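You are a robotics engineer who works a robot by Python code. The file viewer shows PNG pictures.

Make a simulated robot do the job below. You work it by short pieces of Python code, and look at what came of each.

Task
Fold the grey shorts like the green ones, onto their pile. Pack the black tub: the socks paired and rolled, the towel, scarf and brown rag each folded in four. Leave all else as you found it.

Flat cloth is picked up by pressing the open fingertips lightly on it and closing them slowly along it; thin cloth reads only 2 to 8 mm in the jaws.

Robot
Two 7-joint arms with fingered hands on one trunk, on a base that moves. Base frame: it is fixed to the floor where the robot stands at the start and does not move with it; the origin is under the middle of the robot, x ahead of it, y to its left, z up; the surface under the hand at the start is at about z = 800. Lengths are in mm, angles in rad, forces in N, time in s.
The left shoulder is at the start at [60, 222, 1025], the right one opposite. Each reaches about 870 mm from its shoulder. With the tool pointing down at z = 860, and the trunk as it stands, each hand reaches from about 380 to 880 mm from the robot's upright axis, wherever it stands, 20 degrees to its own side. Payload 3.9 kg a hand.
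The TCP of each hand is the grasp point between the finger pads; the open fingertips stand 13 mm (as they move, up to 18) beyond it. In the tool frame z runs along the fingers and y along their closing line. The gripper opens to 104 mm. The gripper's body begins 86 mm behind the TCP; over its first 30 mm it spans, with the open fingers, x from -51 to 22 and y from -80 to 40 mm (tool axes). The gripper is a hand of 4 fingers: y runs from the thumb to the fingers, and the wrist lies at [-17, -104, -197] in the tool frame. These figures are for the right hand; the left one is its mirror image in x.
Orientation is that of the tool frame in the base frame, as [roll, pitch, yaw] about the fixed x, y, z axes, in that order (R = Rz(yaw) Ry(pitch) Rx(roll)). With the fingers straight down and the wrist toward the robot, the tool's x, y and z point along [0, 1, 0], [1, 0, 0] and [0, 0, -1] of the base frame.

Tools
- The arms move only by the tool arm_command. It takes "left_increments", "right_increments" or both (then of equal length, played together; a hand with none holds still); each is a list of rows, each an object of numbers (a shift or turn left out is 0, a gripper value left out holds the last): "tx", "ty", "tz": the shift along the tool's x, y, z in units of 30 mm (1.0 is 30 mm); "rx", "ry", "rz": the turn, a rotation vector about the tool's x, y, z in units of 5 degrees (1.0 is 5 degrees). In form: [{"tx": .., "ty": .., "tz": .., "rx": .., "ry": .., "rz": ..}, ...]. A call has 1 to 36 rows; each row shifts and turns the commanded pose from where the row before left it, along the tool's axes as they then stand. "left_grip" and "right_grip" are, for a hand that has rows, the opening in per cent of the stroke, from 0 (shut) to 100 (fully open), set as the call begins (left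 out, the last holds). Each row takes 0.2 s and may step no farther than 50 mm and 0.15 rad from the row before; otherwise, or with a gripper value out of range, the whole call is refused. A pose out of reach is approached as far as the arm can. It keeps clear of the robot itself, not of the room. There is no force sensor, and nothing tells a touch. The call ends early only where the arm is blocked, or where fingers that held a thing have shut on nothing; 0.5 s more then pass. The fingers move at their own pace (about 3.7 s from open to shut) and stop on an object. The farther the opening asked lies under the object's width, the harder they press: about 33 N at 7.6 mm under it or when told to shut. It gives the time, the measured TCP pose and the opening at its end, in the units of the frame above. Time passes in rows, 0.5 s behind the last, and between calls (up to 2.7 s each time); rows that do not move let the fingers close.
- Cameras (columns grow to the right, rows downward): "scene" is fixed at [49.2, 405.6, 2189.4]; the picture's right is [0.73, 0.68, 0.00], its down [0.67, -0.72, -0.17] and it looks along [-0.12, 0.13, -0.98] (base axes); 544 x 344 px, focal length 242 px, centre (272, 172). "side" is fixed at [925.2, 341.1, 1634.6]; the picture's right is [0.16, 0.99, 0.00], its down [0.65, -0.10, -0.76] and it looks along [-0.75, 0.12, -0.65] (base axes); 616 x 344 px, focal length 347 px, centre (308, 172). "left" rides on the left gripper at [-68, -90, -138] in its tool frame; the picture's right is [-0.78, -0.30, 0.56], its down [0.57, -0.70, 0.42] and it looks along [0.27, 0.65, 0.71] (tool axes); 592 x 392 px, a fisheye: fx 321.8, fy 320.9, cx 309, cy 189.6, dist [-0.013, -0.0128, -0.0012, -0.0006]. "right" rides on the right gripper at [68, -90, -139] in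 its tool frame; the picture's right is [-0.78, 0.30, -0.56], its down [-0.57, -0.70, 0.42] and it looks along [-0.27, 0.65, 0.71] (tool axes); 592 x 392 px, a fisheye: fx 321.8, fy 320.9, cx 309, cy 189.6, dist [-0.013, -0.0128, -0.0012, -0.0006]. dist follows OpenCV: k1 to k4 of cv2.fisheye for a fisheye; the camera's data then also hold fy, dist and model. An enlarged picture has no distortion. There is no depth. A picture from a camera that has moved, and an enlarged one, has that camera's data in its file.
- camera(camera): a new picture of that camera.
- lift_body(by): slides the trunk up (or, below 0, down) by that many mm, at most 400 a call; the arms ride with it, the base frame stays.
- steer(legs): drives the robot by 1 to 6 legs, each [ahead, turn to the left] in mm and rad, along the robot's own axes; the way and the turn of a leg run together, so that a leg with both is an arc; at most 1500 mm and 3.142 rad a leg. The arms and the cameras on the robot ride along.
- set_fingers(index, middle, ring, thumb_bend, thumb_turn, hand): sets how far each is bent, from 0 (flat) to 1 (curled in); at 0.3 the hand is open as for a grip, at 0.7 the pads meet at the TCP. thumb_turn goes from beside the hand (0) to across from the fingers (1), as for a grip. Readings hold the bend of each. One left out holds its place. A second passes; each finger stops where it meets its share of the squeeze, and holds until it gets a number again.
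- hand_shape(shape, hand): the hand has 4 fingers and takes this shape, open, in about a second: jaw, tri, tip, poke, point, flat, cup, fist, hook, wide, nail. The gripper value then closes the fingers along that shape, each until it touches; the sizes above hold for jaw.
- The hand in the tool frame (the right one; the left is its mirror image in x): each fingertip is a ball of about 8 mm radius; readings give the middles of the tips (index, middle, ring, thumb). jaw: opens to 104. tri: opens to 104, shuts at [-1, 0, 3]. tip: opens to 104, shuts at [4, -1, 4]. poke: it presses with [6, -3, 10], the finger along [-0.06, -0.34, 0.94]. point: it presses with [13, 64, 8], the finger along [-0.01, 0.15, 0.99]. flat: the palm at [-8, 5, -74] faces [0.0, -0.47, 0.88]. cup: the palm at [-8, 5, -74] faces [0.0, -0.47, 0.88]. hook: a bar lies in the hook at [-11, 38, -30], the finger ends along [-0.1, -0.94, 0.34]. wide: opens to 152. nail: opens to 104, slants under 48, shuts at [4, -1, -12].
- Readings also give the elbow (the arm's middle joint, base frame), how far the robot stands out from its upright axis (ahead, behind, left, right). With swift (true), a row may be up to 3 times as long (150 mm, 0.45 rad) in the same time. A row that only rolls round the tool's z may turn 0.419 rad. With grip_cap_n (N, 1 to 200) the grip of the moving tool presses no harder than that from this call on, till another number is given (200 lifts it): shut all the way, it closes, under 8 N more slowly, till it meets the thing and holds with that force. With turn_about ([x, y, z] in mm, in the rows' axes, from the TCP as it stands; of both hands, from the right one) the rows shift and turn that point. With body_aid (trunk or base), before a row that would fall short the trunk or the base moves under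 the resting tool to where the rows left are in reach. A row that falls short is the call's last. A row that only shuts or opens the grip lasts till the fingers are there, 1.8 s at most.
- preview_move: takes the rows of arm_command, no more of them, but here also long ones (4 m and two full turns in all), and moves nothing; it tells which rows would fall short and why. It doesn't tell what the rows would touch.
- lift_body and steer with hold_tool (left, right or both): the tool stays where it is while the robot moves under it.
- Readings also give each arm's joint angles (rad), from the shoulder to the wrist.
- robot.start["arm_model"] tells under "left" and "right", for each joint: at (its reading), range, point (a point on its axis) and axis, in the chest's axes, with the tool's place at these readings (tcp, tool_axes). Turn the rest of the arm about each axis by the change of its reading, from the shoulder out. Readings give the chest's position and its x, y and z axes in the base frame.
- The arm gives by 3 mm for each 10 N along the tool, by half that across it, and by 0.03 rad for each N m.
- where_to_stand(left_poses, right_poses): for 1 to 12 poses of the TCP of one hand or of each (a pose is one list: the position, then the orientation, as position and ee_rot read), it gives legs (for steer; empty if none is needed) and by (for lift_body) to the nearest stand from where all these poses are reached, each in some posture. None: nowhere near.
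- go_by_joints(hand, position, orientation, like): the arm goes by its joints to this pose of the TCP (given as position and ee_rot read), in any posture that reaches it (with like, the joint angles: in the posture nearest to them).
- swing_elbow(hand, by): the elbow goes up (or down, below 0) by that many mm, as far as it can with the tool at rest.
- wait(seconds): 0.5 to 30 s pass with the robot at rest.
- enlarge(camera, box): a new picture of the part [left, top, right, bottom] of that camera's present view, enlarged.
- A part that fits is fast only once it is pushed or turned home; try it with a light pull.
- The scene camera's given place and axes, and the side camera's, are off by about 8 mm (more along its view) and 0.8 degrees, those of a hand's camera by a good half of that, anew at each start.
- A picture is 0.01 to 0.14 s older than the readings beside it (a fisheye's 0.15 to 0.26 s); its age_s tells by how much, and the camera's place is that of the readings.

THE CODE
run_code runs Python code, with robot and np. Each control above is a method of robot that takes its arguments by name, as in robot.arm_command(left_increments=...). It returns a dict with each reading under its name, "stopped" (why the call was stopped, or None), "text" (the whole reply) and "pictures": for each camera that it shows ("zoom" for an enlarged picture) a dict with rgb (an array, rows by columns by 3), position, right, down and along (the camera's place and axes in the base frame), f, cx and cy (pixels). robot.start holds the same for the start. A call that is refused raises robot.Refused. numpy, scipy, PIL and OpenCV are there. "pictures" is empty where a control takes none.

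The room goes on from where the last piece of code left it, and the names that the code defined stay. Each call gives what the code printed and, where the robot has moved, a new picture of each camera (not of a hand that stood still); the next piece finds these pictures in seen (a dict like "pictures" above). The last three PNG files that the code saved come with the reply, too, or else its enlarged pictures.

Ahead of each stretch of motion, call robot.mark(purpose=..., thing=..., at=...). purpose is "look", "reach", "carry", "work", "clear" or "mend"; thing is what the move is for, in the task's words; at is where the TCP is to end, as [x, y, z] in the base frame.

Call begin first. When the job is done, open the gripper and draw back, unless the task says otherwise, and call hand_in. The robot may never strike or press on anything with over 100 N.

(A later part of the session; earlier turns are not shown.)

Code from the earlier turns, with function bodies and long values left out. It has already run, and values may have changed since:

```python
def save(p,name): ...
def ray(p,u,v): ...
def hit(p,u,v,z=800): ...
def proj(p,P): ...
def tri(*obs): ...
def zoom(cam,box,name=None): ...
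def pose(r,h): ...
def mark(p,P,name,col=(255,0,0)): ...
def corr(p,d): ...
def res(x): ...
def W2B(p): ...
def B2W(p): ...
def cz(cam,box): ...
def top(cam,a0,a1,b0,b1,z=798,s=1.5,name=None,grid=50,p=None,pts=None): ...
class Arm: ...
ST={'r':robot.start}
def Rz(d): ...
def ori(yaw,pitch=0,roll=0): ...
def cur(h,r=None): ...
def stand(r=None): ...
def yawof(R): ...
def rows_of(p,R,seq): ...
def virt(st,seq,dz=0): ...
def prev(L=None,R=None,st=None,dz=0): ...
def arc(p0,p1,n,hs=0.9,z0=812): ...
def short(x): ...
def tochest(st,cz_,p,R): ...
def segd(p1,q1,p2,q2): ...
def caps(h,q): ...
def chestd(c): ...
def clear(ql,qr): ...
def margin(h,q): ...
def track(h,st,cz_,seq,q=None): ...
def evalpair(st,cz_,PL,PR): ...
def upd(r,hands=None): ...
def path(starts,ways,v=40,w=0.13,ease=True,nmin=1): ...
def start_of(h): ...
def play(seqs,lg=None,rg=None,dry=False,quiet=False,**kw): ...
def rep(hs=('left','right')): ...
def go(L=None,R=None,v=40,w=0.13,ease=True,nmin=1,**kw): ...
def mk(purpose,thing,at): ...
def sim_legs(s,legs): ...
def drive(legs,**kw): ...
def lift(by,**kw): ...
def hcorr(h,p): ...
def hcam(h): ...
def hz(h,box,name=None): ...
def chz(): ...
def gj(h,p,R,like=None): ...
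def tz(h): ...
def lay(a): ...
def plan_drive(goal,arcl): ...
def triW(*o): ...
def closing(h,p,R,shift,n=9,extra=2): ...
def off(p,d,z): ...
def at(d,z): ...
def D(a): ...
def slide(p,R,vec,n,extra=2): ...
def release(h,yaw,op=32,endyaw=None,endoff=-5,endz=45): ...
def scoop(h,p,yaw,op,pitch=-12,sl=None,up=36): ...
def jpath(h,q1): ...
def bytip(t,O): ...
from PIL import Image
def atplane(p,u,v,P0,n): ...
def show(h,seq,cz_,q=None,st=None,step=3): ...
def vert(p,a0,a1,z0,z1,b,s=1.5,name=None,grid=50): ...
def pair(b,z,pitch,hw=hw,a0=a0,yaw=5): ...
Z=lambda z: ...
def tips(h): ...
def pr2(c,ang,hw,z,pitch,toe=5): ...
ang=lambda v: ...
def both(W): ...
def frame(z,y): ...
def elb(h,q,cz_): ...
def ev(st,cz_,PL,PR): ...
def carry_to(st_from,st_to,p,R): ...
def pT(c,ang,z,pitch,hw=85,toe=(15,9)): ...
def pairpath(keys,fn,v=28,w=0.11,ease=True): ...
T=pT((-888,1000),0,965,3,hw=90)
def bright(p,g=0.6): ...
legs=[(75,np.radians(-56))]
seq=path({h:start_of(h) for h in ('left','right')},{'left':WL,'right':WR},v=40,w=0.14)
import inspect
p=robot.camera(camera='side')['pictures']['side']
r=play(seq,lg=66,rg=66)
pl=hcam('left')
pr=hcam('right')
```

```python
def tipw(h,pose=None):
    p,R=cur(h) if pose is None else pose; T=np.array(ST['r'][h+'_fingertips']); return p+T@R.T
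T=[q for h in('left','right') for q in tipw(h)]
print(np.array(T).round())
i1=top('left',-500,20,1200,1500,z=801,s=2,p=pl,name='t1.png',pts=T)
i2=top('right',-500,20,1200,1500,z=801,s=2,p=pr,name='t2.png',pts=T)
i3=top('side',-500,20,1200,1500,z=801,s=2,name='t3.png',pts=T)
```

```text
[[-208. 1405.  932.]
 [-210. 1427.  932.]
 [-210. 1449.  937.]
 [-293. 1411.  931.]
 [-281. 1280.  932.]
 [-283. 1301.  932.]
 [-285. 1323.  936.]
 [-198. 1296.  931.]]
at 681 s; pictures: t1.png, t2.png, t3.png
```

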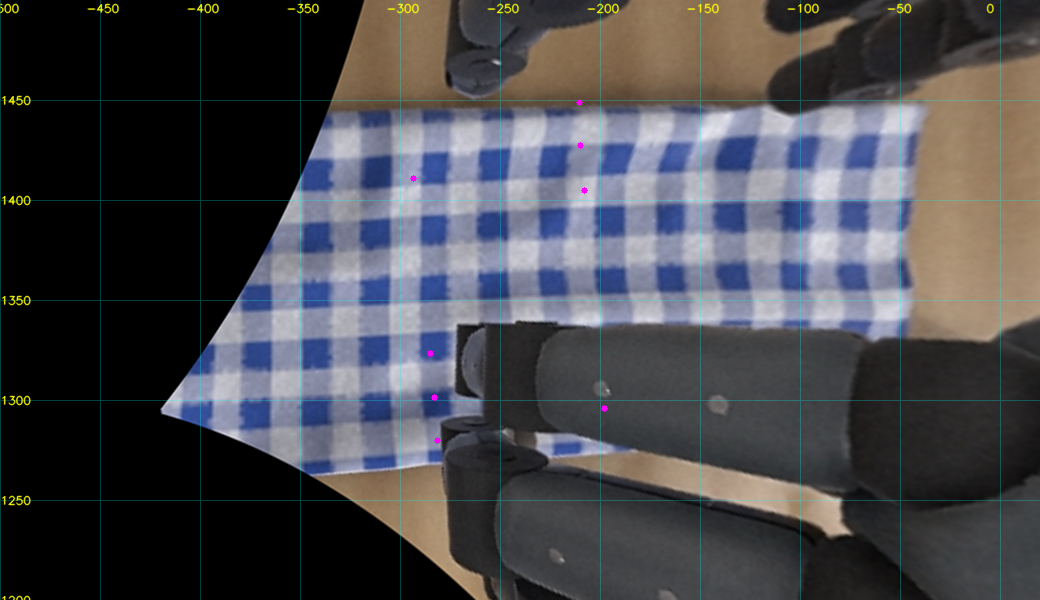

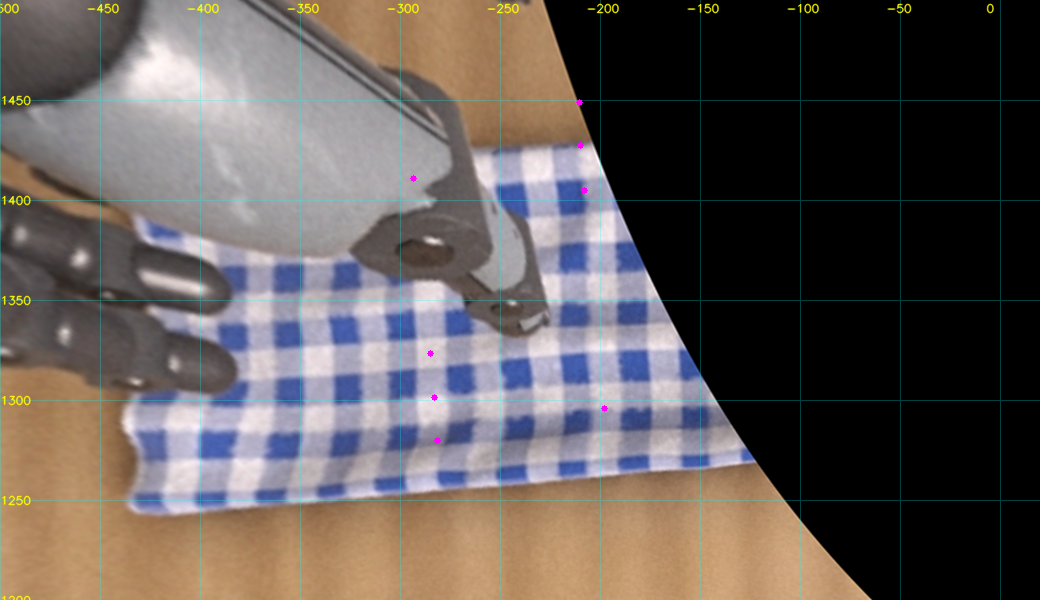

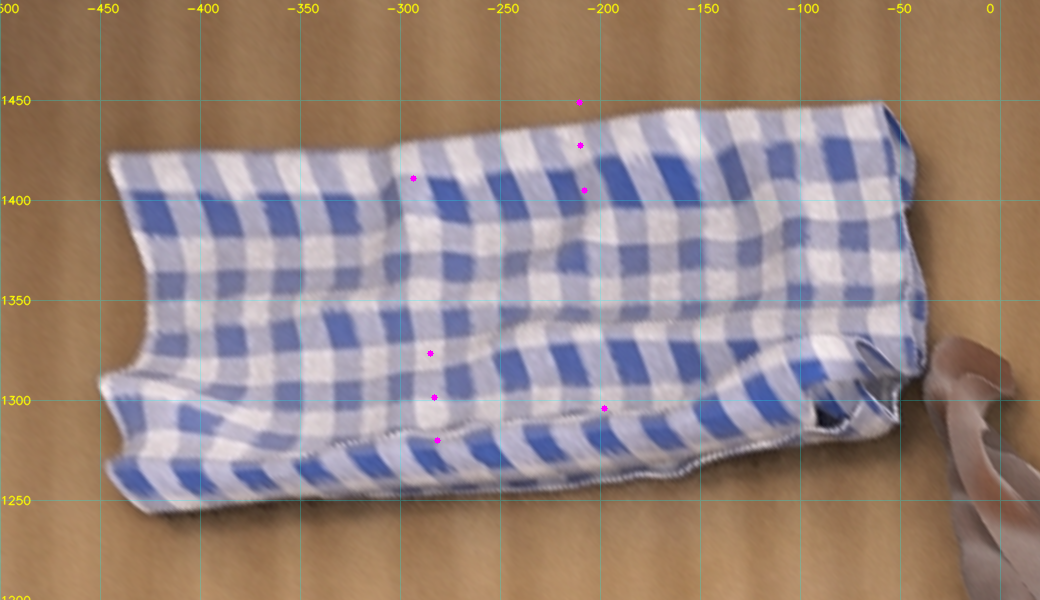

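```python
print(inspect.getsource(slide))
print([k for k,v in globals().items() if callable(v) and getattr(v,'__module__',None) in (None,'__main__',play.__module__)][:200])
PL=(np.array([-247,1405,811.]),ori(3,0.8)); PR=(np.array([-237,1292,811.]),ori(183,0.8))
x=go(L=[(PL[0]+[0,0,25],PL[1]),PL],R=[(PR[0]+[0,0,25],PR[1]),PR],v=25,dry=True)
```

```text
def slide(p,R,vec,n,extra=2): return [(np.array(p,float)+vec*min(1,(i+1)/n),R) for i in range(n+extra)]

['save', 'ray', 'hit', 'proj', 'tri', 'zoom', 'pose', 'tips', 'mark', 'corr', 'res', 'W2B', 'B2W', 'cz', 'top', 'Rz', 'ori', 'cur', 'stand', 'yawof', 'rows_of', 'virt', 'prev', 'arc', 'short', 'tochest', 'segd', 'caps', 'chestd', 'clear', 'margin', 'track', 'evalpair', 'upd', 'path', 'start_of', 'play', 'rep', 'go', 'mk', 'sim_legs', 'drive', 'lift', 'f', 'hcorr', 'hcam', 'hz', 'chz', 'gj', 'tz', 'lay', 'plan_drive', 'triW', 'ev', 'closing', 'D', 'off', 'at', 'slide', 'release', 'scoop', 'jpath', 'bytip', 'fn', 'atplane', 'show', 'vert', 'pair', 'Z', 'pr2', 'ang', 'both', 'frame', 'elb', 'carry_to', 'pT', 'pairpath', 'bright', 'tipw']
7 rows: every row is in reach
at 681 s; pictures: scene, side
```

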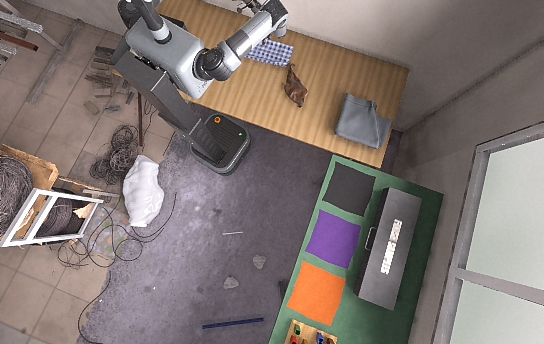

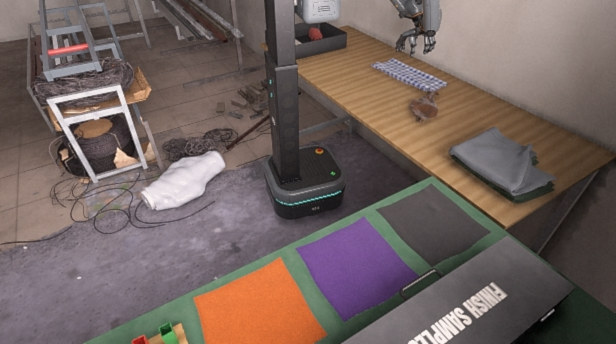

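```python
mk('reach','checked scarf',(-242,1350,811))
r=go(L=[(PL[0]+[0,0,25],PL[1]),PL],R=[(PR[0]+[0,0,25],PR[1]),PR],v=22)
tips('left'); tips('right')
save(hz('left',[150,100,450,392])['rgb'],'t1.png') if False else None
```

```text
left t 683.6 at [-245.3 1405.8  818.9] yaw 3 err [1.7 0.8 7.9] w 69.0 q [ 1.2  0.1 -2.3  0.4  0.2  0.7  1.5] elb [-536. 1174. 1179.]
right t 683.6 at [-237.6 1291.7  811.8] yaw -177 err [-0.6 -0.3  0.8] w 68.2 q [ 1.3  0.6 -2.3  1.1  0.   0.7  0.9] elb [ -53. 1088. 1256.]
left tips [[-11.0, 41.4, 3.8], [11.2, 41.3, 3.7], [32.7, 41.0, -0.5], [0.0, -43.9, 2.7]] z [815.5 815.7 819.9 815.7]
right tips [[10.8, 41.6, 4.1], [-10.7, 41.8, 3.7], [-32.8, 42.0, 0.1], [0.1, -42.7, 3.4]] z [808.1 808.5 812.1 808. ]
at 684 s; pictures: scene, right, left, side
```

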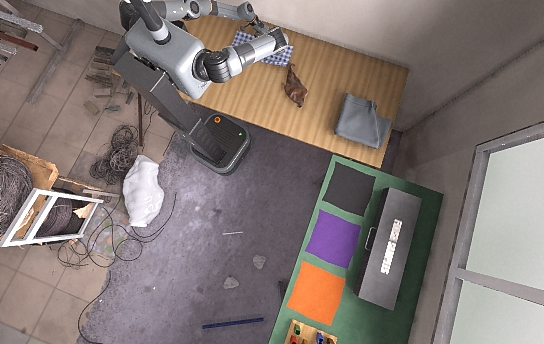

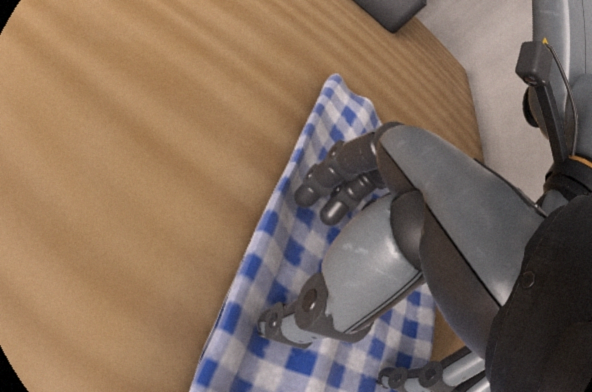

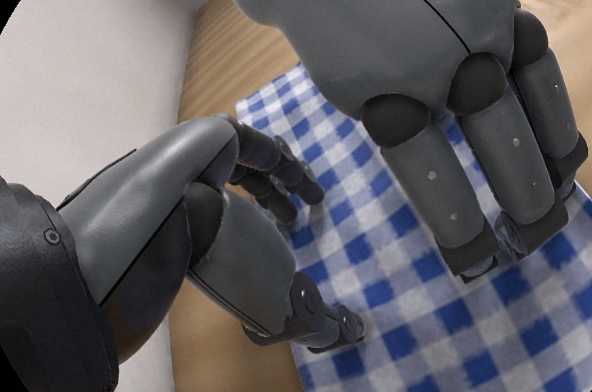

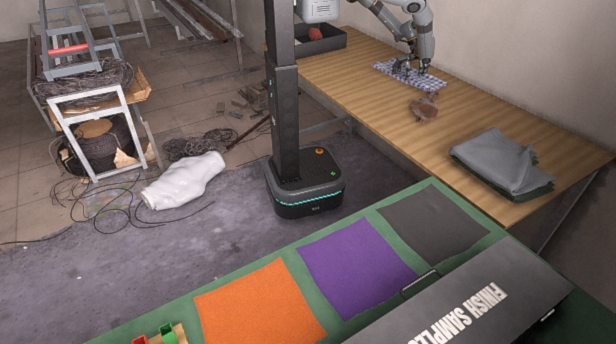

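```python
a=hz('left',[200,120,440,392],'t1.png'); b=hz('right',[190,120,450,392],'t2.png')
```

```text
at 684 s; pictures: t1.png, t2.png
```

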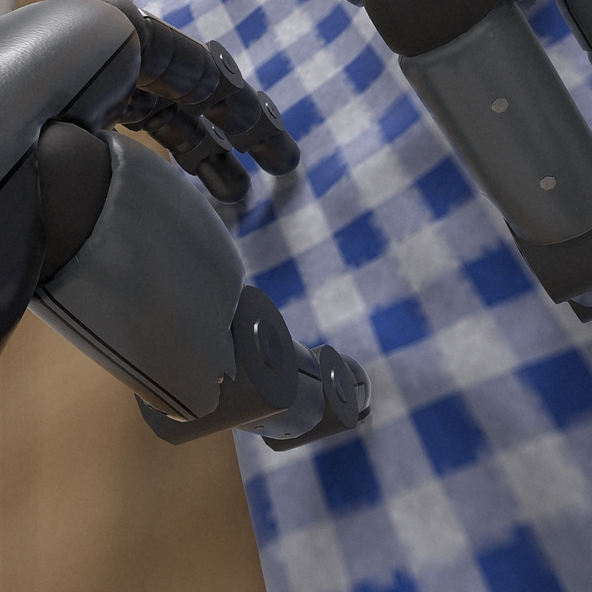

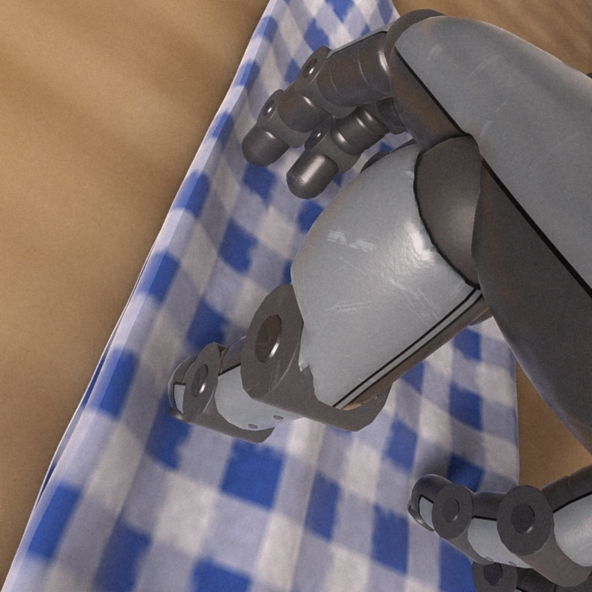

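```python
mk('work','checked scarf',(-242,1350,812))
PL=(np.array([-247,1405,815.5]),ori(3,0.8)); PR=(np.array([-237,1292,808.5]),ori(183,0.8))
r=go(L=[PL],R=[PR],v=22)
n=14
sq={'left':[(PL[0],ori(3,0.8+1.7*min(1,(i+1)/11))) for i in range(n)],'right':[(PR[0],ori(183,0.8+1.7*min(1,(i+1)/11))) for i in range(n)]}
r=play(sq,lg=0,rg=0,grip_cap_n=7)
tips('left'); tips('right')
a=hz('left',[200,120,440,392],'t1.png'); b=hz('right',[190,120,450,392],'t2.png')
```

```text
left t 684.9 at [-247.3 1405.7  818.9] yaw 3 err [-0.3  0.7  3.4] w 59.7 q [ 1.2  0.1 -2.3  0.4  0.2  0.6  1.5] elb [-540. 1180. 1186.]
right t 684.9 at [-237.8 1292.6  811.1] yaw -177 err [-0.8  0.6  2.6] w 67.9 q [ 1.3  0.6 -2.3  1.1  0.   0.7  0.9] elb [ -53. 1088. 1256.]
left t 688.3 at [-247.1 1405.   817.6] yaw 3 err [-0.1  0.   2.1] w 12.9 q [ 1.2  0.1 -2.2  0.5  0.2  0.6  1.5] elb [-548. 1182. 1186.]
right t 688.3 at [-237.8 1293.9  811.8] yaw -177 err [-0.8  1.9  3.3] w 2.3 q [ 1.3  0.6 -2.2  1.1  0.   0.7  0.9] elb [ -52. 1085. 1251.]
left tips [[-8.3, 11.1, 3.6], [10.3, 12.3, 3.0], [29.8, 8.8, 0.2], [-0.9, -10.1, 1.0]] z [814.5 815.2 817.9 816.1]
right tips [[7.3, 3.6, 4.0], [-10.6, 2.7, 4.2], [-29.6, -0.1, 0.8], [1.1, -15.1, 1.8]] z [807.9 807.7 811.1 809.4]
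at 689 s; pictures: scene, right, left, side, t1.png, t2.png
```

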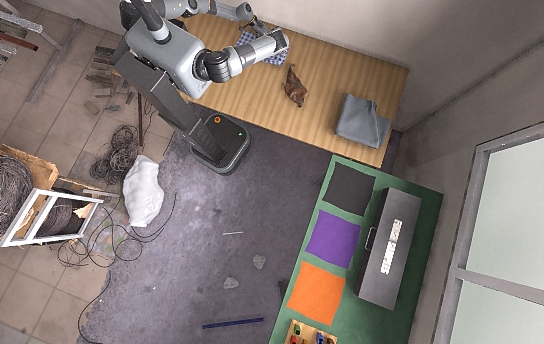

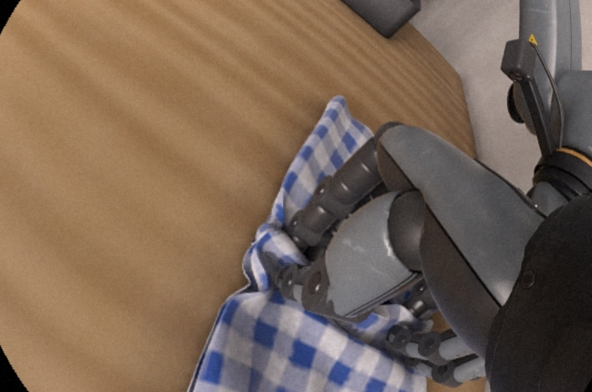

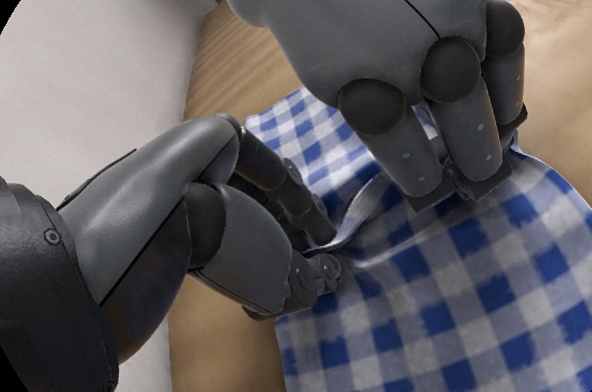

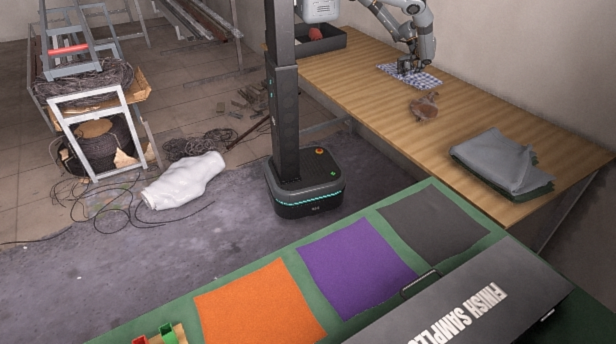

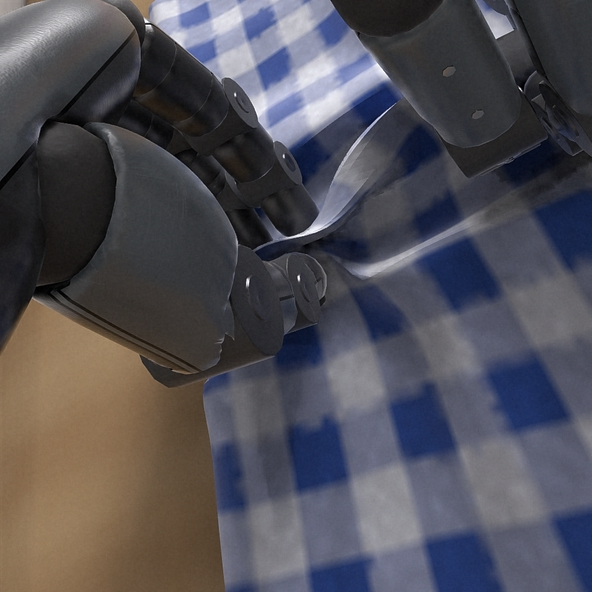

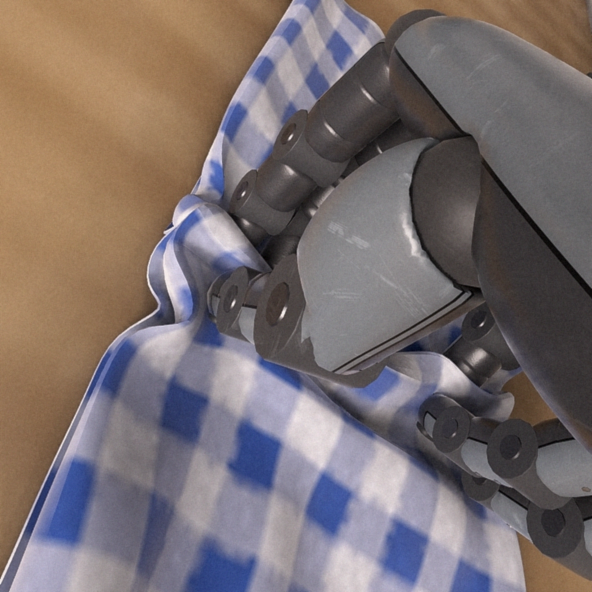

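```python
PL=(PL[0],ori(3,2.5)); PR=(PR[0],ori(183,2.5))
r=play({'left':[PL]*3,'right':[PR]*3},lg=0,rg=0,grip_cap_n=13)
r=go(L=[(np.array([-246,1405,853.]),PL[1])],R=[(np.array([-239,1292,847.]),PR[1])],v=12)
tips('left'); tips('right')
a=hz('left',[200,120,440,392],'t1.png'); b=hz('right',[190,120,450,392],'t2.png')
c=cz('side',[360,40,460,110]); Image.fromarray(c['rgb']).save('t3.png')
```

```text
left t 689.8 at [-246.  1404.8  817.9] yaw 3 err [ 1.  -0.2  2.4] w 5.9 q [ 1.2  0.1 -2.2  0.5  0.2  0.6  1.5] elb [-548. 1182. 1185.]
right t 689.8 at [-237.9 1293.8  811.9] yaw -177 err [-0.9  1.8  3.4] w 0.0 q [ 1.3  0.6 -2.2  1.1  0.   0.7  0.9] elb [ -51. 1085. 1251.]
left t 692.2 at [-246.4 1404.   852.7] yaw 3 err [-0.4 -1.  -0.3] w 2.3 q [ 1.3  0.3 -2.2  0.7  0.1  0.5  1.5] elb [-571. 1208. 1230.]
right t 692.2 at [-239.8 1291.1  847.1] yaw -177 err [-0.8 -0.9  0.1] w 0.0 q [ 1.4  0.7 -2.2  1.2 -0.   0.7  0.9] elb [ -38. 1082. 1283.]
left tips [[-7.3, 9.1, 4.0], [11.3, 7.8, 3.5], [30.1, 3.6, -0.1], [-0.7, -7.5, 2.2]] z [849.1 849.5 852.9 850.2]
right tips [[7.0, 2.2, 3.5], [-11.0, 1.9, 4.9], [-29.6, -0.1, 0.8], [0.1, -14.7, 3.4]] z [843.7 842.3 846.2 843.1]
at 692 s; pictures: scene, right, left, side, t1.png, t2.png, t3.png
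```

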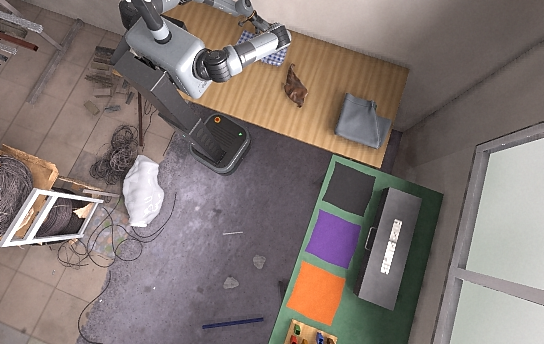

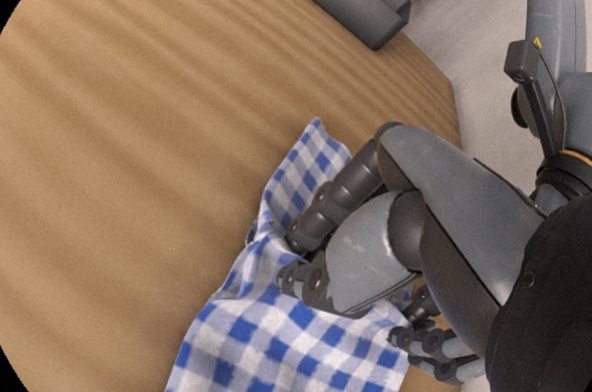

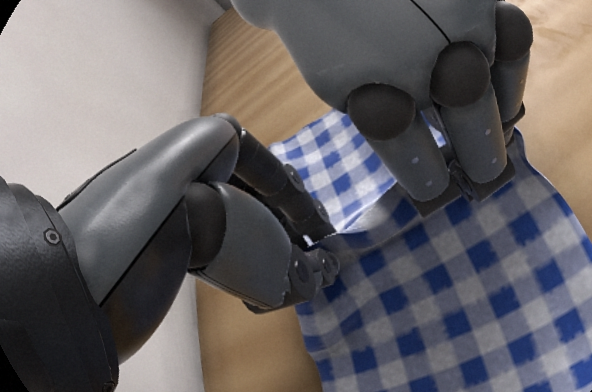

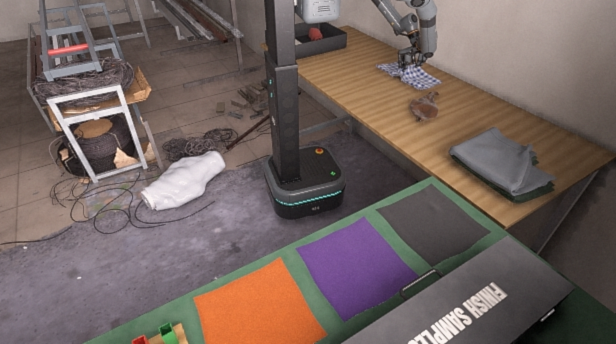

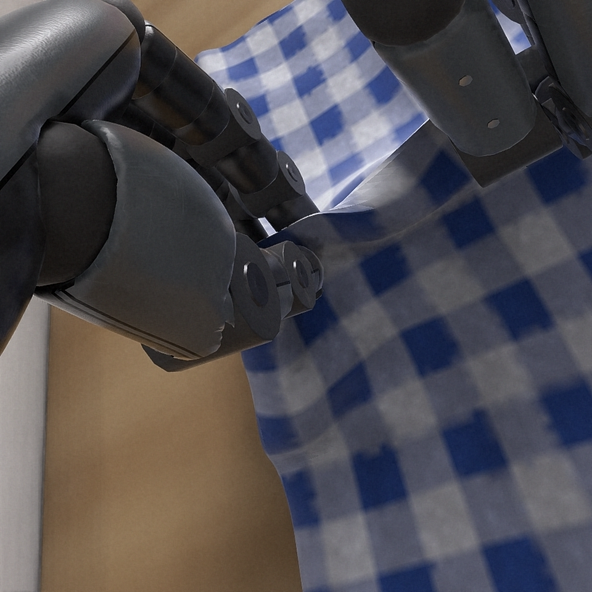

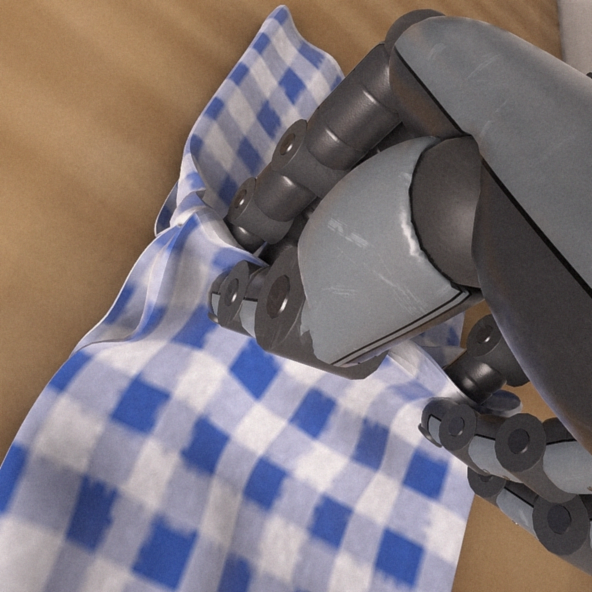

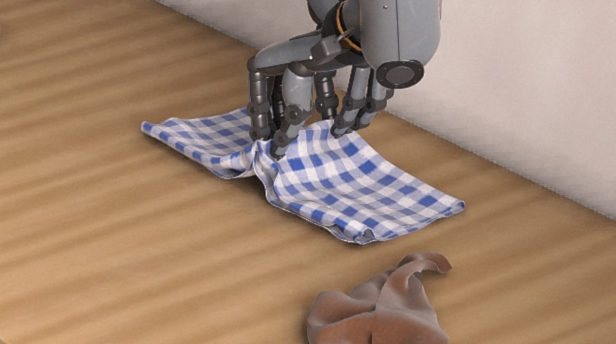

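```python
def opp(c,ang_,z,pitch,hw=58):
    "opposite-facing pair; ang_: yaw of left; left is on the +90 side; pitch>0: fingers point along ang_"
    u=np.array([-np.sin(np.radians(ang_)),np.cos(np.radians(ang_)),0]); c=np.array([c[0],c[1],z*1.])
    return (c+hw*u+[0,0,2],ori(ang_,2.5+pitch)),(c-hw*u-[0,0,2],ori(ang_+180,2.5-pitch))
st=stand()
for cz_ in (1310,1400,1450):
    print(ev(st,cz_,*opp((-243,1348),3,1060,0)))
for st2 in [(-500,700,125),(-580,620,115),(-480,720,130),(-520,680,120),(-450,740,135)]:
    for cz_,c,z,p in [(1400,(-795,995),1060,0),(1310,(-795,995),1060,0),(1310,(-795,995),980,0),(1310,(-960,995),845,15),(1250,(-960,995),845,15)]:
        print(z,ev(st2,cz_,*opp(c,0,z,p)))
```

```text
[-438.2  806.9   78. ] 1310 e 0 0 clr 9 m 0.84 0.59 elb 1201 1205 qL [ 1.   0.4 -0.8  1.4  1.3 -1.2 -0.4] qR [ 0.8  0.9 -0.7  1.8  1.8 -1.4 -0.9]
[-438.2  806.9   78. ] 1400 e 0 0 clr 9 m 0.76 0.66 elb 1256 1256 qL [ 0.9  0.4 -0.8  1.3  1.2 -1.1 -0.5] qR [ 0.7  0.8 -0.7  1.7  1.6 -1.3 -1.1]
[-438.2  806.9   78. ] 1450 e 0 0 clr 9 m 0.70 0.70 elb 1292 1286 qL [ 0.9  0.3 -0.9  1.2  1.2 -1.  -0.6] qR [ 0.6  0.7 -0.7  1.6  1.6 -1.3 -1.1]
1060 (-500, 700, 125) 1400 e 0 0 clr 9 m 0.59 0.31 elb 1265 1162 qL [ 0.8  0.7 -0.9  1.8  1.7 -1.4 -1.2] qR [ 0.4  0.5 -1.2  2.2  0.2 -1.2  0.5]
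1060 (-500, 700, 125) 1310 e 0 0 clr 9 m 0.53 0.15 elb 1216 1123 qL [ 0.9  0.8 -0.8  1.9  1.9 -1.5 -1.1] qR [ 0.7  0.5 -1.1  2.4  0.5 -1.4  0.7]
980 (-500, 700, 125) 1310 e 0 0 clr 9 m 0.58 0.29 elb 1179 1076 qL [ 0.8  0.8 -0.9  1.8  1.7 -1.4 -1.2] qR [ 0.5  0.5 -1.2  2.2  0.3 -1.3  0.6]
845 (-500, 700, 125) 1310 e 16 0 clr -1 m 0.23 0.29 elb 1174 1137 qL [ 0.9  0.3 -0.6  0.4  1.6 -1.8 -2.1] qR [ 0.9 -0.1 -1.4  1.1  0.7 -1.   0.5]
845 (-500, 700, 125) 1250 e 0 0 clr 9 m 0.24 0.37 elb 1122 1096 qL [ 0.9  0.5 -0.7  0.8  1.9 -1.8 -1.9] qR [ 1.  -0.  -1.3  1.3  0.7 -1.1  0.6]
1060 (-580, 620, 115) 1400 e 0 0 clr 9 m 0.66 0.25 elb 1254 1176 qL [ 0.8  0.7 -0.8  1.7  1.6 -1.3 -1. ] qR [ 0.4  0.6 -1.   2.3  0.5 -1.2  0.2]
1060 (-580, 620, 115) 1310 e 0 0 clr 9 m 0.59 0.10 elb 1205 1128 qL [ 0.9  0.7 -0.8  1.8  1.7 -1.4 -0.9] qR [ 0.6  0.7 -1.   2.4  0.7 -1.3  0.4]
980 (-580, 620, 115) 1310 e 0 0 clr 9 m 0.65 0.23 elb 1168 1090 qL [ 0.8  0.7 -0.8  1.8  1.6 -1.4 -1. ] qR [ 0.4  0.6 -1.   2.3  0.5 -1.2  0.3]
845 (-580, 620, 115) 1310 e 0 0 clr 9 m 0.38 0.41 elb 1158 1123 qL [ 0.8  0.4 -0.6  0.6  1.7 -1.6 -1.9] qR [ 0.9  0.  -1.3  1.2  0.7 -1.   0.3]
845 (-580, 620, 115) 1250 e 0 0 clr 9 m 0.38 0.48 elb 1101 1084 qL [ 0.8  0.6 -0.6  1.   1.9 -1.6 -1.7] qR [ 0.9  0.1 -1.3  1.4  0.8 -1.1  0.4]
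1060 (-480, 720, 130) 1400 e 0 0 clr 9 m 0.56 0.32 elb 1270 1160 qL [ 0.8  0.7 -0.9  1.7  1.7 -1.4 -1.2] qR [ 0.4  0.5 -1.2  2.2  0.2 -1.3  0.6]
1060 (-480, 720, 130) 1310 e 0 0 clr 9 m 0.50 0.16 elb 1222 1121 qL [ 1.   0.8 -0.8  1.8  1.9 -1.5 -1.1] qR [ 0.7  0.5 -1.2  2.4  0.4 -1.4  0.8]
980 (-480, 720, 130) 1310 e 0 0 clr 9 m 0.56 0.30 elb 1184 1074 qL [ 0.8  0.7 -0.9  1.8  1.8 -1.4 -1.2] qR [ 0.5  0.5 -1.2  2.2  0.2 -1.3  0.6]
845 (-480, 720, 130) 1310 e 38 0 clr -14 m 0.22 0.31 elb 1164 1136 qL [ 0.9  0.4 -0.6  0.6  1.6 -1.8 -2.1] qR [ 0.9 -0.1 -1.4  1.1  0.7 -1.   0.6]
845 (-480, 720, 130) 1250 e 3 0 clr -19 m 0.14 0.39 elb 1146 1094 qL [ 1.1  0.3 -0.6  0.4  1.6 -1.9 -2.1] qR [ 1.  -0.  -1.3  1.3  0.7 -1.1  0.6]
1060 (-520, 680, 120) 1400 e 0 0 clr 9 m 0.62 0.31 elb 1261 1165 qL [ 0.7  0.8 -0.8  1.8  1.7 -1.4 -1.1] qR [ 0.5  0.5 -1.2  2.2  0.3 -1.2  0.5]
1060 (-520, 680, 120) 1310 e 0 0 clr 9 m 0.55 0.16 elb 1211 1125 qL [ 0.8  0.9 -0.7  1.9  1.8 -1.5 -1. ] qR [ 0.7  0.5 -1.1  2.4  0.5 -1.4  0.6]
980 (-520, 680, 120) 1310 e 0 0 clr 9 m 0.61 0.29 elb 1175 1080 qL [ 0.7  0.8 -0.8  1.8  1.7 -1.4 -1.1] qR [ 0.5  0.5 -1.2  2.2  0.3 -1.2  0.5]
845 (-520, 680, 120) 1310 e 0 0 clr 9 m 0.28 0.27 elb 1171 1139 qL [ 0.9  0.4 -0.6  0.5  1.7 -1.7 -2.1] qR [ 0.9 -0.1 -1.4  1.1  0.7 -1.   0.4]
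845 (-520, 680, 120) 1250 e 0 0 clr 9 m 0.30 0.35 elb 1111 1098 qL [ 0.8  0.6 -0.7  0.9  1.9 -1.7 -1.8] qR [ 1.  -0.1 -1.4  1.3  0.8 -1.1  0.5]
1060 (-450, 740, 135) 1400 e 0 0 clr 9 m 0.52 0.36 elb 1278 1160 qL [ 0.9  0.7 -0.9  1.7  1.8 -1.5 -1.3] qR [ 0.4  0.4 -1.2  2.2  0.1 -1.3  0.7]
1060 (-450, 740, 135) 1310 e 0 0 clr 9 m 0.46 0.20 elb 1230 1124 qL [ 1.   0.7 -0.9  1.8  1.9 -1.5 -1.2] qR [ 0.7  0.5 -1.2  2.3  0.4 -1.5  0.9]
980 (-450, 740, 135) 1310 e 0 0 clr 9 m 0.52 0.34 elb 1192 1074 qL [ 0.9  0.7 -0.9  1.7  1.8 -1.5 -1.3] qR [ 0.5  0.4 -1.2  2.2  0.2 -1.3  0.7]
845 (-450, 740, 135) 1310 e 61 0 clr -28 m 0.19 0.29 elb 1199 1143 qL [ 1.1  0.2 -0.7  0.3  1.6 -1.8 -2.2] qR [ 1.  -0.1 -1.3  1.   0.7 -1.   0.6]
845 (-450, 740, 135) 1250 e 32 0 clr -26 m 0.11 0.38 elb 1159 1099 qL [ 1.1  0.3 -0.6  0.3  1.6 -1.9 -2.2] qR [ 1.  -0.  -1.3  1.2  0.7 -1.1  0.7]
at 692 s; pictures: none, as the robot has not moved
```

```python
def qnow(h): return np.array(ST['r'][h+'_joints']) if h+'_joints' in ST['r'] else None
print([k for k in ST['r'].keys()])
```

```text
['stopped', 'text', 't', 'left_position', 'left_ee_rot', 'left_grip_width', 'left_shape', 'left_bend', 'left_fingertips', 'left_joint angles', 'left_elbow', 'right_position', 'right_ee_rot', 'right_grip_width', 'right_shape', 'right_bend', 'right_fingertips', 'right_joint angles', 'right_elbow', "left joints allow a turn about the tool's z of", "right joints allow a turn about the tool's z of", 'trunk travel left (down, up)', 'robot x, y, heading', 'stands out', 'chest position', 'chest axes', 'pictures']
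at 692 s; pictures: none, as the robot has not moved
```

```python
def qnow(h): return np.array(ST['r'][h+'_joint angles'])
def simseg(st,cz_,sq,q):
    tl=track('left',st,cz_,sq['left'],q=q[0]); tr=track('right',st,cz_,sq['right'],q=q[1])
    e=max(max(x[1] for x in tl),max(x[1] for x in tr)); m=(min(margin('left',x[0]) for x in tl),min(margin('right',x[0]) for x in tr))
    c=min(clear(a[0],b[0]) for a,b in zip(tl[::2],tr[::2]))
    return (tl[-1][0],tr[-1][0]),f"e {e:.0f} m {m[0]:.2f} {m[1]:.2f} clr {c:.0f} qL {tl[-1][0].round(1)} qR {tr[-1][0].round(1)}"
st0=stand(); q0=(qnow('left'),qnow('right'))
c0=(-243,1348.5)
def plan(st2,ang2,c2,cz1,zup,keys2,cz2):
    dz=cz1-chz()
    # pose before the drive which rides to c2/ang2
    p,_=carry_to(st0,st2,[c2[0],c2[1],0],np.eye(3)); a1=ang2+st0[2]-st2[2]
    s1=pairpath([(*c0,3,850+dz,0),(*c0,3,(850+dz+zup)/2+30,0),(p[0],p[1],a1,zup,0)],opp)
    q,t=simseg(st0,cz1,s1,q0); print(st2,'pre',p[:2].round(),round(a1),t)
    s2=pairpath([(*c2,ang2,zup+cz2-cz1,0)]+keys2,opp)
    q,t=simseg(st2,cz2,s2,q); print('   lay',t)
for st2 in [(-500,700,125),(-580,620,115),(-560,660,125),(-540,680,135),(-600,640,130)]:
    plan(st2,0,(-795,995),1370,1065,[(-795,995,0,975,0),(-830,995,0,965,4),(-960,995,0,845,15)],1280)
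    plan(st2,0,(-990,995),1370,1065,[(-990,995,0,975,0),(-955,995,0,965,-4),(-825,995,0,845,-15)],1280)
```

```text
(-500, 700, 125) pre [-423. 1224.] -47 e 0 m 0.65 0.21 clr 9 qL [ 1.2  0.9 -1.4  1.5 -1.   1.2  1.5] qR [ 1.2  0.7 -1.6  2.3  0.4 -1.   1.2]
   lay e 6 m 0.05 0.27 clr 5 qL [ 1.2  0.4 -2.5  0.3  0.3  1.7  0.6] qR [ 1.1 -0.  -1.5  1.2  0.8 -1.   0.6]
(-500, 700, 125) pre [-556. 1367.] -47 e 0 m 0.49 0.35 clr 9 qL [ 1.2  0.9 -1.5  0.9 -0.8  1.5  1.1] qR [ 1.4  0.2 -1.5  1.5  0.8 -0.8  1. ]
   lay e 0 m 0.55 0.59 clr 9 qL [ 1.   0.7 -1.4  1.3 -1.3  1.1  1.6] qR [ 0.3  0.5 -1.3  1.9 -0.2 -0.6  0.8]
(-580, 620, 115) pre [-384. 1236.] -37 e 0 m 0.65 0.20 clr 9 qL [ 1.2  0.8 -1.4  1.4 -1.   1.1  1.7] qR [ 1.6  0.9 -2.   2.3  0.4 -0.5  1.3]
   lay e 0 m 0.42 0.23 clr 9 qL [ 1.   0.6 -1.5  0.5 -0.6  1.5  0.9] qR [ 1.   0.1 -1.5  1.3  0.9 -1.   0.4]
(-580, 620, 115) pre [-540. 1353.] -37 e 0 m 0.62 0.36 clr 9 qL [ 1.1  1.  -1.4  1.1 -0.8  1.4  1.2] qR [ 1.6  0.3 -1.8  1.7  0.9 -0.6  1. ]
   lay e 0 m 0.66 0.51 clr 9 qL [ 1.1  0.7 -1.4  1.2 -1.3  1.   1.7] qR [ 0.4  0.7 -1.3  2.   0.2 -0.5  0.5]
(-560, 660, 125) pre [-353. 1207.] -47 e 0 m 0.65 0.16 clr 9 qL [ 1.2  0.7 -1.4  1.4 -1.   1.1  1.6] qR [-0.1  0.2 -0.4  2.3 -2.7  1.5  2.8]
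   lay e 1 m 0.16 0.05 clr 8 qL [ 1.1  0.3 -2.2  0.2  0.   1.6  0.7] qR [ 0.5 -0.1 -0.6  1.3 -2.8  1.3  3. ]
(-560, 660, 125) pre [-486. 1350.] -47 e 0 m 0.56 0.34 clr 9 qL [ 1.2  0.8 -1.5  1.  -0.8  1.5  1.2] qR [ 1.4  0.4 -1.6  1.8  0.7 -0.8  1.1]
   lay e 0 m 0.61 0.42 clr 9 qL [ 1.1  0.6 -1.5  1.2 -1.3  1.1  1.7] qR [ 0.3  0.7 -1.3  2.  -0.1 -0.5  0.7]
(-540, 680, 135) pre [-313. 1192.] -57 e 0 m 0.65 0.06 clr 9 qL [ 1.3  0.5 -1.4  1.3 -1.   1.2  1.5] qR [-0.2  0.1 -0.4  2.4 -2.8  1.5  2.8]
   lay e 34 m 0.05 0.05 clr -20 qL [ 1.2  0.1 -2.5  0.1  0.3  1.7  0.7] qR [ 0.4 -0.  -0.5  1.4 -2.8  1.3  3. ]
(-540, 680, 135) pre [-419. 1356.] -57 e 0 m 0.45 0.32 clr 9 qL [ 1.3  0.5 -1.5  0.7 -0.8  1.6  1.1] qR [ 1.3  0.6 -1.6  1.9  0.6 -0.9  1.1]
   lay e 0 m 0.51 0.37 clr 9 qL [ 1.2  0.4 -1.5  1.1 -1.3  1.1  1.5] qR [ 0.2  0.8 -1.2  2.  -0.3 -0.6  0.9]
(-600, 640, 130) pre [-278. 1179.] -52 e 0 m 0.65 0.12 clr 9 qL [ 1.3  0.5 -1.4  1.2 -1.   1.1  1.7] qR [-0.2  0.2 -0.2  2.4 -2.6  1.5  2.7]
   lay e 15 m 0.05 0.05 clr -1 qL [ 1.3  0.2 -2.5  0.4  0.4  1.5  0.7] qR [ 0.3  0.1 -0.5  1.5 -2.8  1.3  2.9]
(-600, 640, 130) pre [-398. 1333.] -52 e 0 m 0.56 0.28 clr 9 qL [ 1.3  0.6 -1.5  0.8 -0.8  1.5  1.2] qR [ 1.3  0.7 -1.6  2.   0.6 -0.8  1.1]
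   lay e 0 m 0.61 0.28 clr 9 qL [ 1.2  0.3 -1.5  1.  -1.3  1.1  1.7] qR [ 0.2  1.  -1.2  2.1 -0.3 -0.4  1. ]
at 692 s; pictures: none, as the robot has not moved
```

```python
for lg_ in ([(-150,0),(70,np.radians(47))],[(-170,0),(70,np.radians(42))],[(-190,0),(110,np.radians(47))]):
    st2=sim_legs(st0,lg_)
    s1=pairpath([(*c0,3,850,0),(*c0,3,1075,0)],opp)
    q,t=simseg(st0,chz(),s1,q0); print(st2.round(),'up',t)
    p,_=carry_to(st2,st0,[c0[0],c0[1],0],np.eye(3)); a1=3+st2[2]-st0[2]
    s2=pairpath([(p[0],p[1],a1,1075,0),(-985,995,0,1075,0)],opp)
    q,t=simseg(st2,chz(),s2,q); print('   over',p.round(),a1,t)
    s3=pairpath([(-985,995,0,1075,0),(-985,995,0,975,0),(-955,995,0,965,-4),(-825,995,0,845,-15)],opp)
    q,t=simseg(st2,chz(),s3,q); print('   lay',t)
```

```text
[-483.  727.  125.] up e 0 m 0.64 0.72 clr 9 qL [ 1.5  0.6 -1.6  1.1 -0.9  0.8  2.3] qR [ 1.2  1.1 -1.3  1.5 -0.9  1.1  1.7]
   over [-746. 1239.    0.] 50.0 e 0 m 0.44 0.33 clr 9 qL [ 1.3  1.1 -1.5  1.1 -0.7  1.6  1.1] qR [ 1.6  0.2 -1.5  1.6  0.9 -0.9  1. ]
   lay e 0 m 0.46 0.48 clr 9 qL [ 1.   0.8 -1.4  1.3 -1.4  1.1  1.5] qR [ 0.3  0.4 -1.3  1.7 -0.3 -0.6  0.8]
[-484.  708.  120.] up e 0 m 0.64 0.72 clr 9 qL [ 1.5  0.6 -1.6  1.1 -0.9  0.8  2.3] qR [ 1.2  1.1 -1.3  1.5 -0.9  1.1  1.7]
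   over [-702. 1241.    0.] 45.000000000000014 e 0 m 0.45 0.35 clr 9 qL [ 1.3  1.2 -1.5  1.1 -0.7  1.6  1.1] qR [ 1.6  0.1 -1.5  1.5  1.  -0.8  0.9]
   lay e 0 m 0.47 0.40 clr 9 qL [ 0.9  0.9 -1.4  1.3 -1.3  1.   1.5] qR [ 0.4  0.3 -1.4  1.7 -0.1 -0.6  0.7]
[-499.  726.  125.] up e 0 m 0.64 0.72 clr 9 qL [ 1.5  0.6 -1.6  1.1 -0.9  0.8  2.3] qR [ 1.2  1.1 -1.3  1.5 -0.9  1.1  1.7]
   over [-762. 1238.    0.] 50.0 e 0 m 0.47 0.33 clr 9 qL [ 1.3  1.1 -1.5  1.2 -0.7  1.5  1.1] qR [ 1.6  0.2 -1.5  1.7  0.9 -0.9  1.1]
   lay e 0 m 0.49 0.53 clr 9 qL [ 1.   0.8 -1.4  1.3 -1.4  1.   1.5] qR [ 0.3  0.4 -1.3  1.8 -0.3 -0.6  0.8]
at 692 s; pictures: none, as the robot has not moved
```

```python
mk('work','checked scarf',(-243,1348,1075))
s1=pairpath([(*c0,3,850,0),(*c0,3,1075,0)],opp,v=22)
x=play(s1,dry=True)
if x.get('every row is in reach') is not None:
    r=play(s1)
c=cz('side',[350,0,470,110]); Image.fromarray(c['rgb']).save('t3.png')
```

```text
12 rows: every row is in reach
left t 695.0 at [-246.7 1405.1 1077.2] yaw 3 err [-0.7 -1.4  0.2] w 2.3 q [ 1.8  0.6 -2.2  1.2  0.   0.6  1.8] elb [-612. 1220. 1410.]
right t 695.0 at [-240.8 1290.8 1073.2] yaw -177 err [-0.9  0.2  0.2] w 0.0 q [ 1.8  1.1 -2.2  1.6 -0.3  0.9  1.3] elb [   0. 1033. 1421.]
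at 696 s; pictures: scene, right, left, side, t3.png
```

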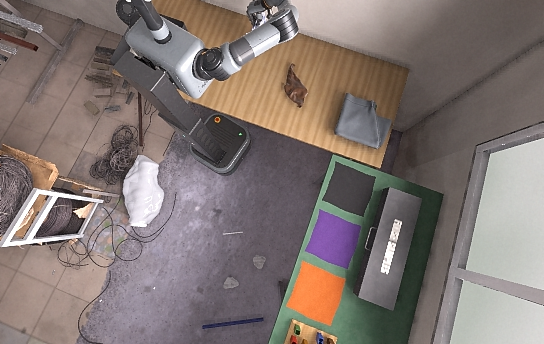

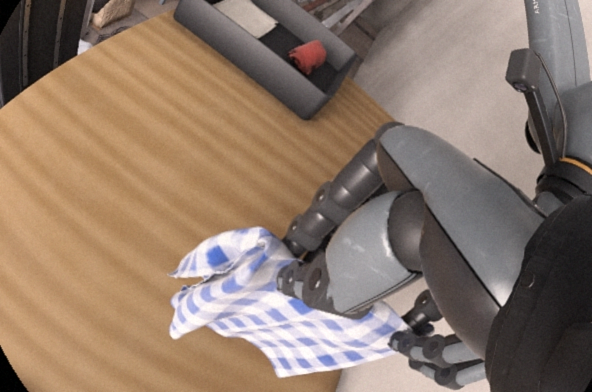

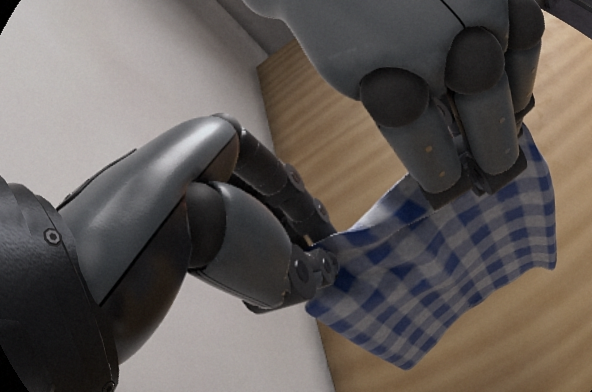

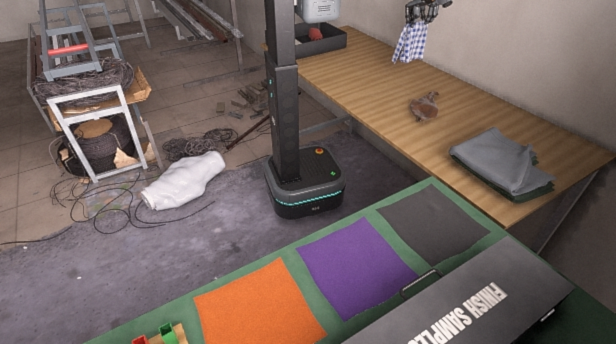

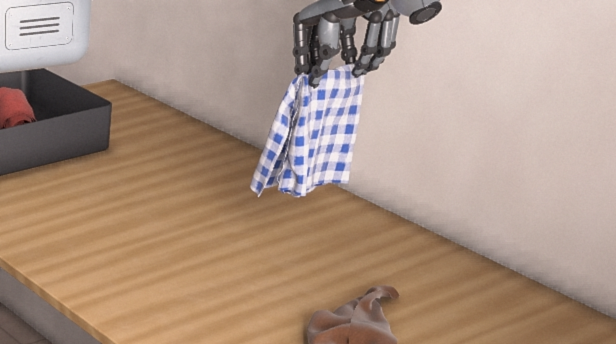

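```python
c=cz('side',[370,10,450,80]); Image.fromarray(c['rgb']).save('t1.png')
a=hz('left',[290,120,580,392],'t2.png'); b=hz('right',[150,190,430,392],'t3.png')
print(c['rgb'].shape,a['rgb'].shape,b['rgb'].shape)
```

```text
(344, 616, 3) (592, 592, 3) (592, 592, 3)
at 696 s; pictures: t1.png, t2.png, t3.png
```

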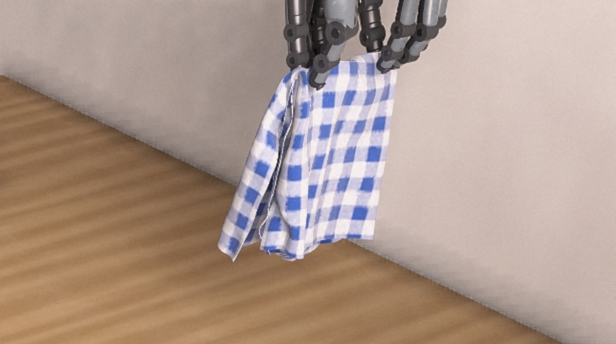

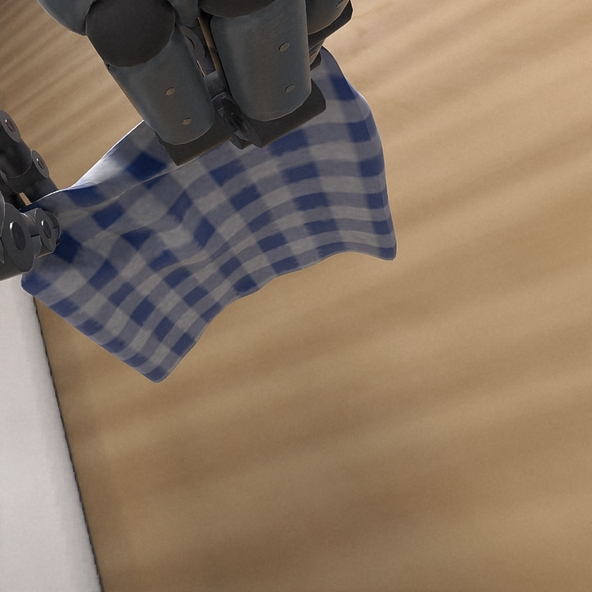

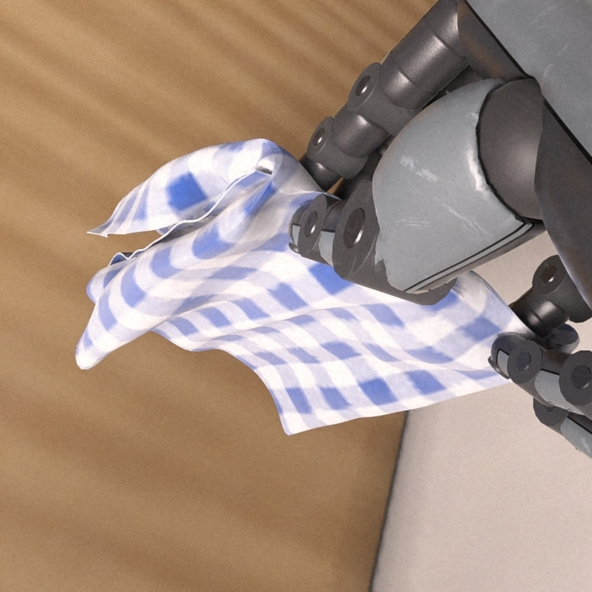

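```python
for nm,o in [('far +a corner',((c,374,238),(b,288,434))),('near -a tip',((c,235,261),(b,88,233))),('near -a tip 2',((c,219,247),(a,394,259))),('near +a pleat',((c,298,259),(b,82,368))),('far -a corner',((c,362,236),(a,160,382)))]:
    try: print(nm,triW(*o))
    except Exception as e: print(nm,e)
```

```text
far +a corner (array([-208.1, 1399.7,  889.7]), [0.4, 0.4])
near -a tip (array([-244.9, 1239.1,  886.6]), [0.6, 0.6])
near -a tip 2 (array([-292.7, 1260.2,  879.7]), [0.1, 0.1])
near +a pleat (array([-188.5, 1273.4,  901.8]), [2.9, 2.9])
far -a corner (array([-295.4, 1460.2,  844.3]), [16.2, 16.2])
at 696 s; pictures: none, as the robot has not moved
```

```python
mk('carry','checked scarf',(-762,1238,1115))
lift(40)
drive([(-190,0),(110,np.radians(47))]); rep(); print(chz())
```

```text
chest [-710.2, 582.7, 1349.2] None
stand [-500.7  722.1  125.2] None
left t 702.0 at [-810.9 1267.2 1116.3] yaw 51 err None w 2.3 q [ 1.9  0.6 -2.2  1.2  0.   0.6  1.8] elb [-918.  874. 1452.]
right t 702.0 at [-722.  1192.8 1112.1] yaw -130 err None w 0.0 q [ 1.8  1.1 -2.2  1.6 -0.2  0.9  1.3] elb [-369. 1195. 1463.]
1348.9
at 702 s; pictures: scene, right, left, side
```

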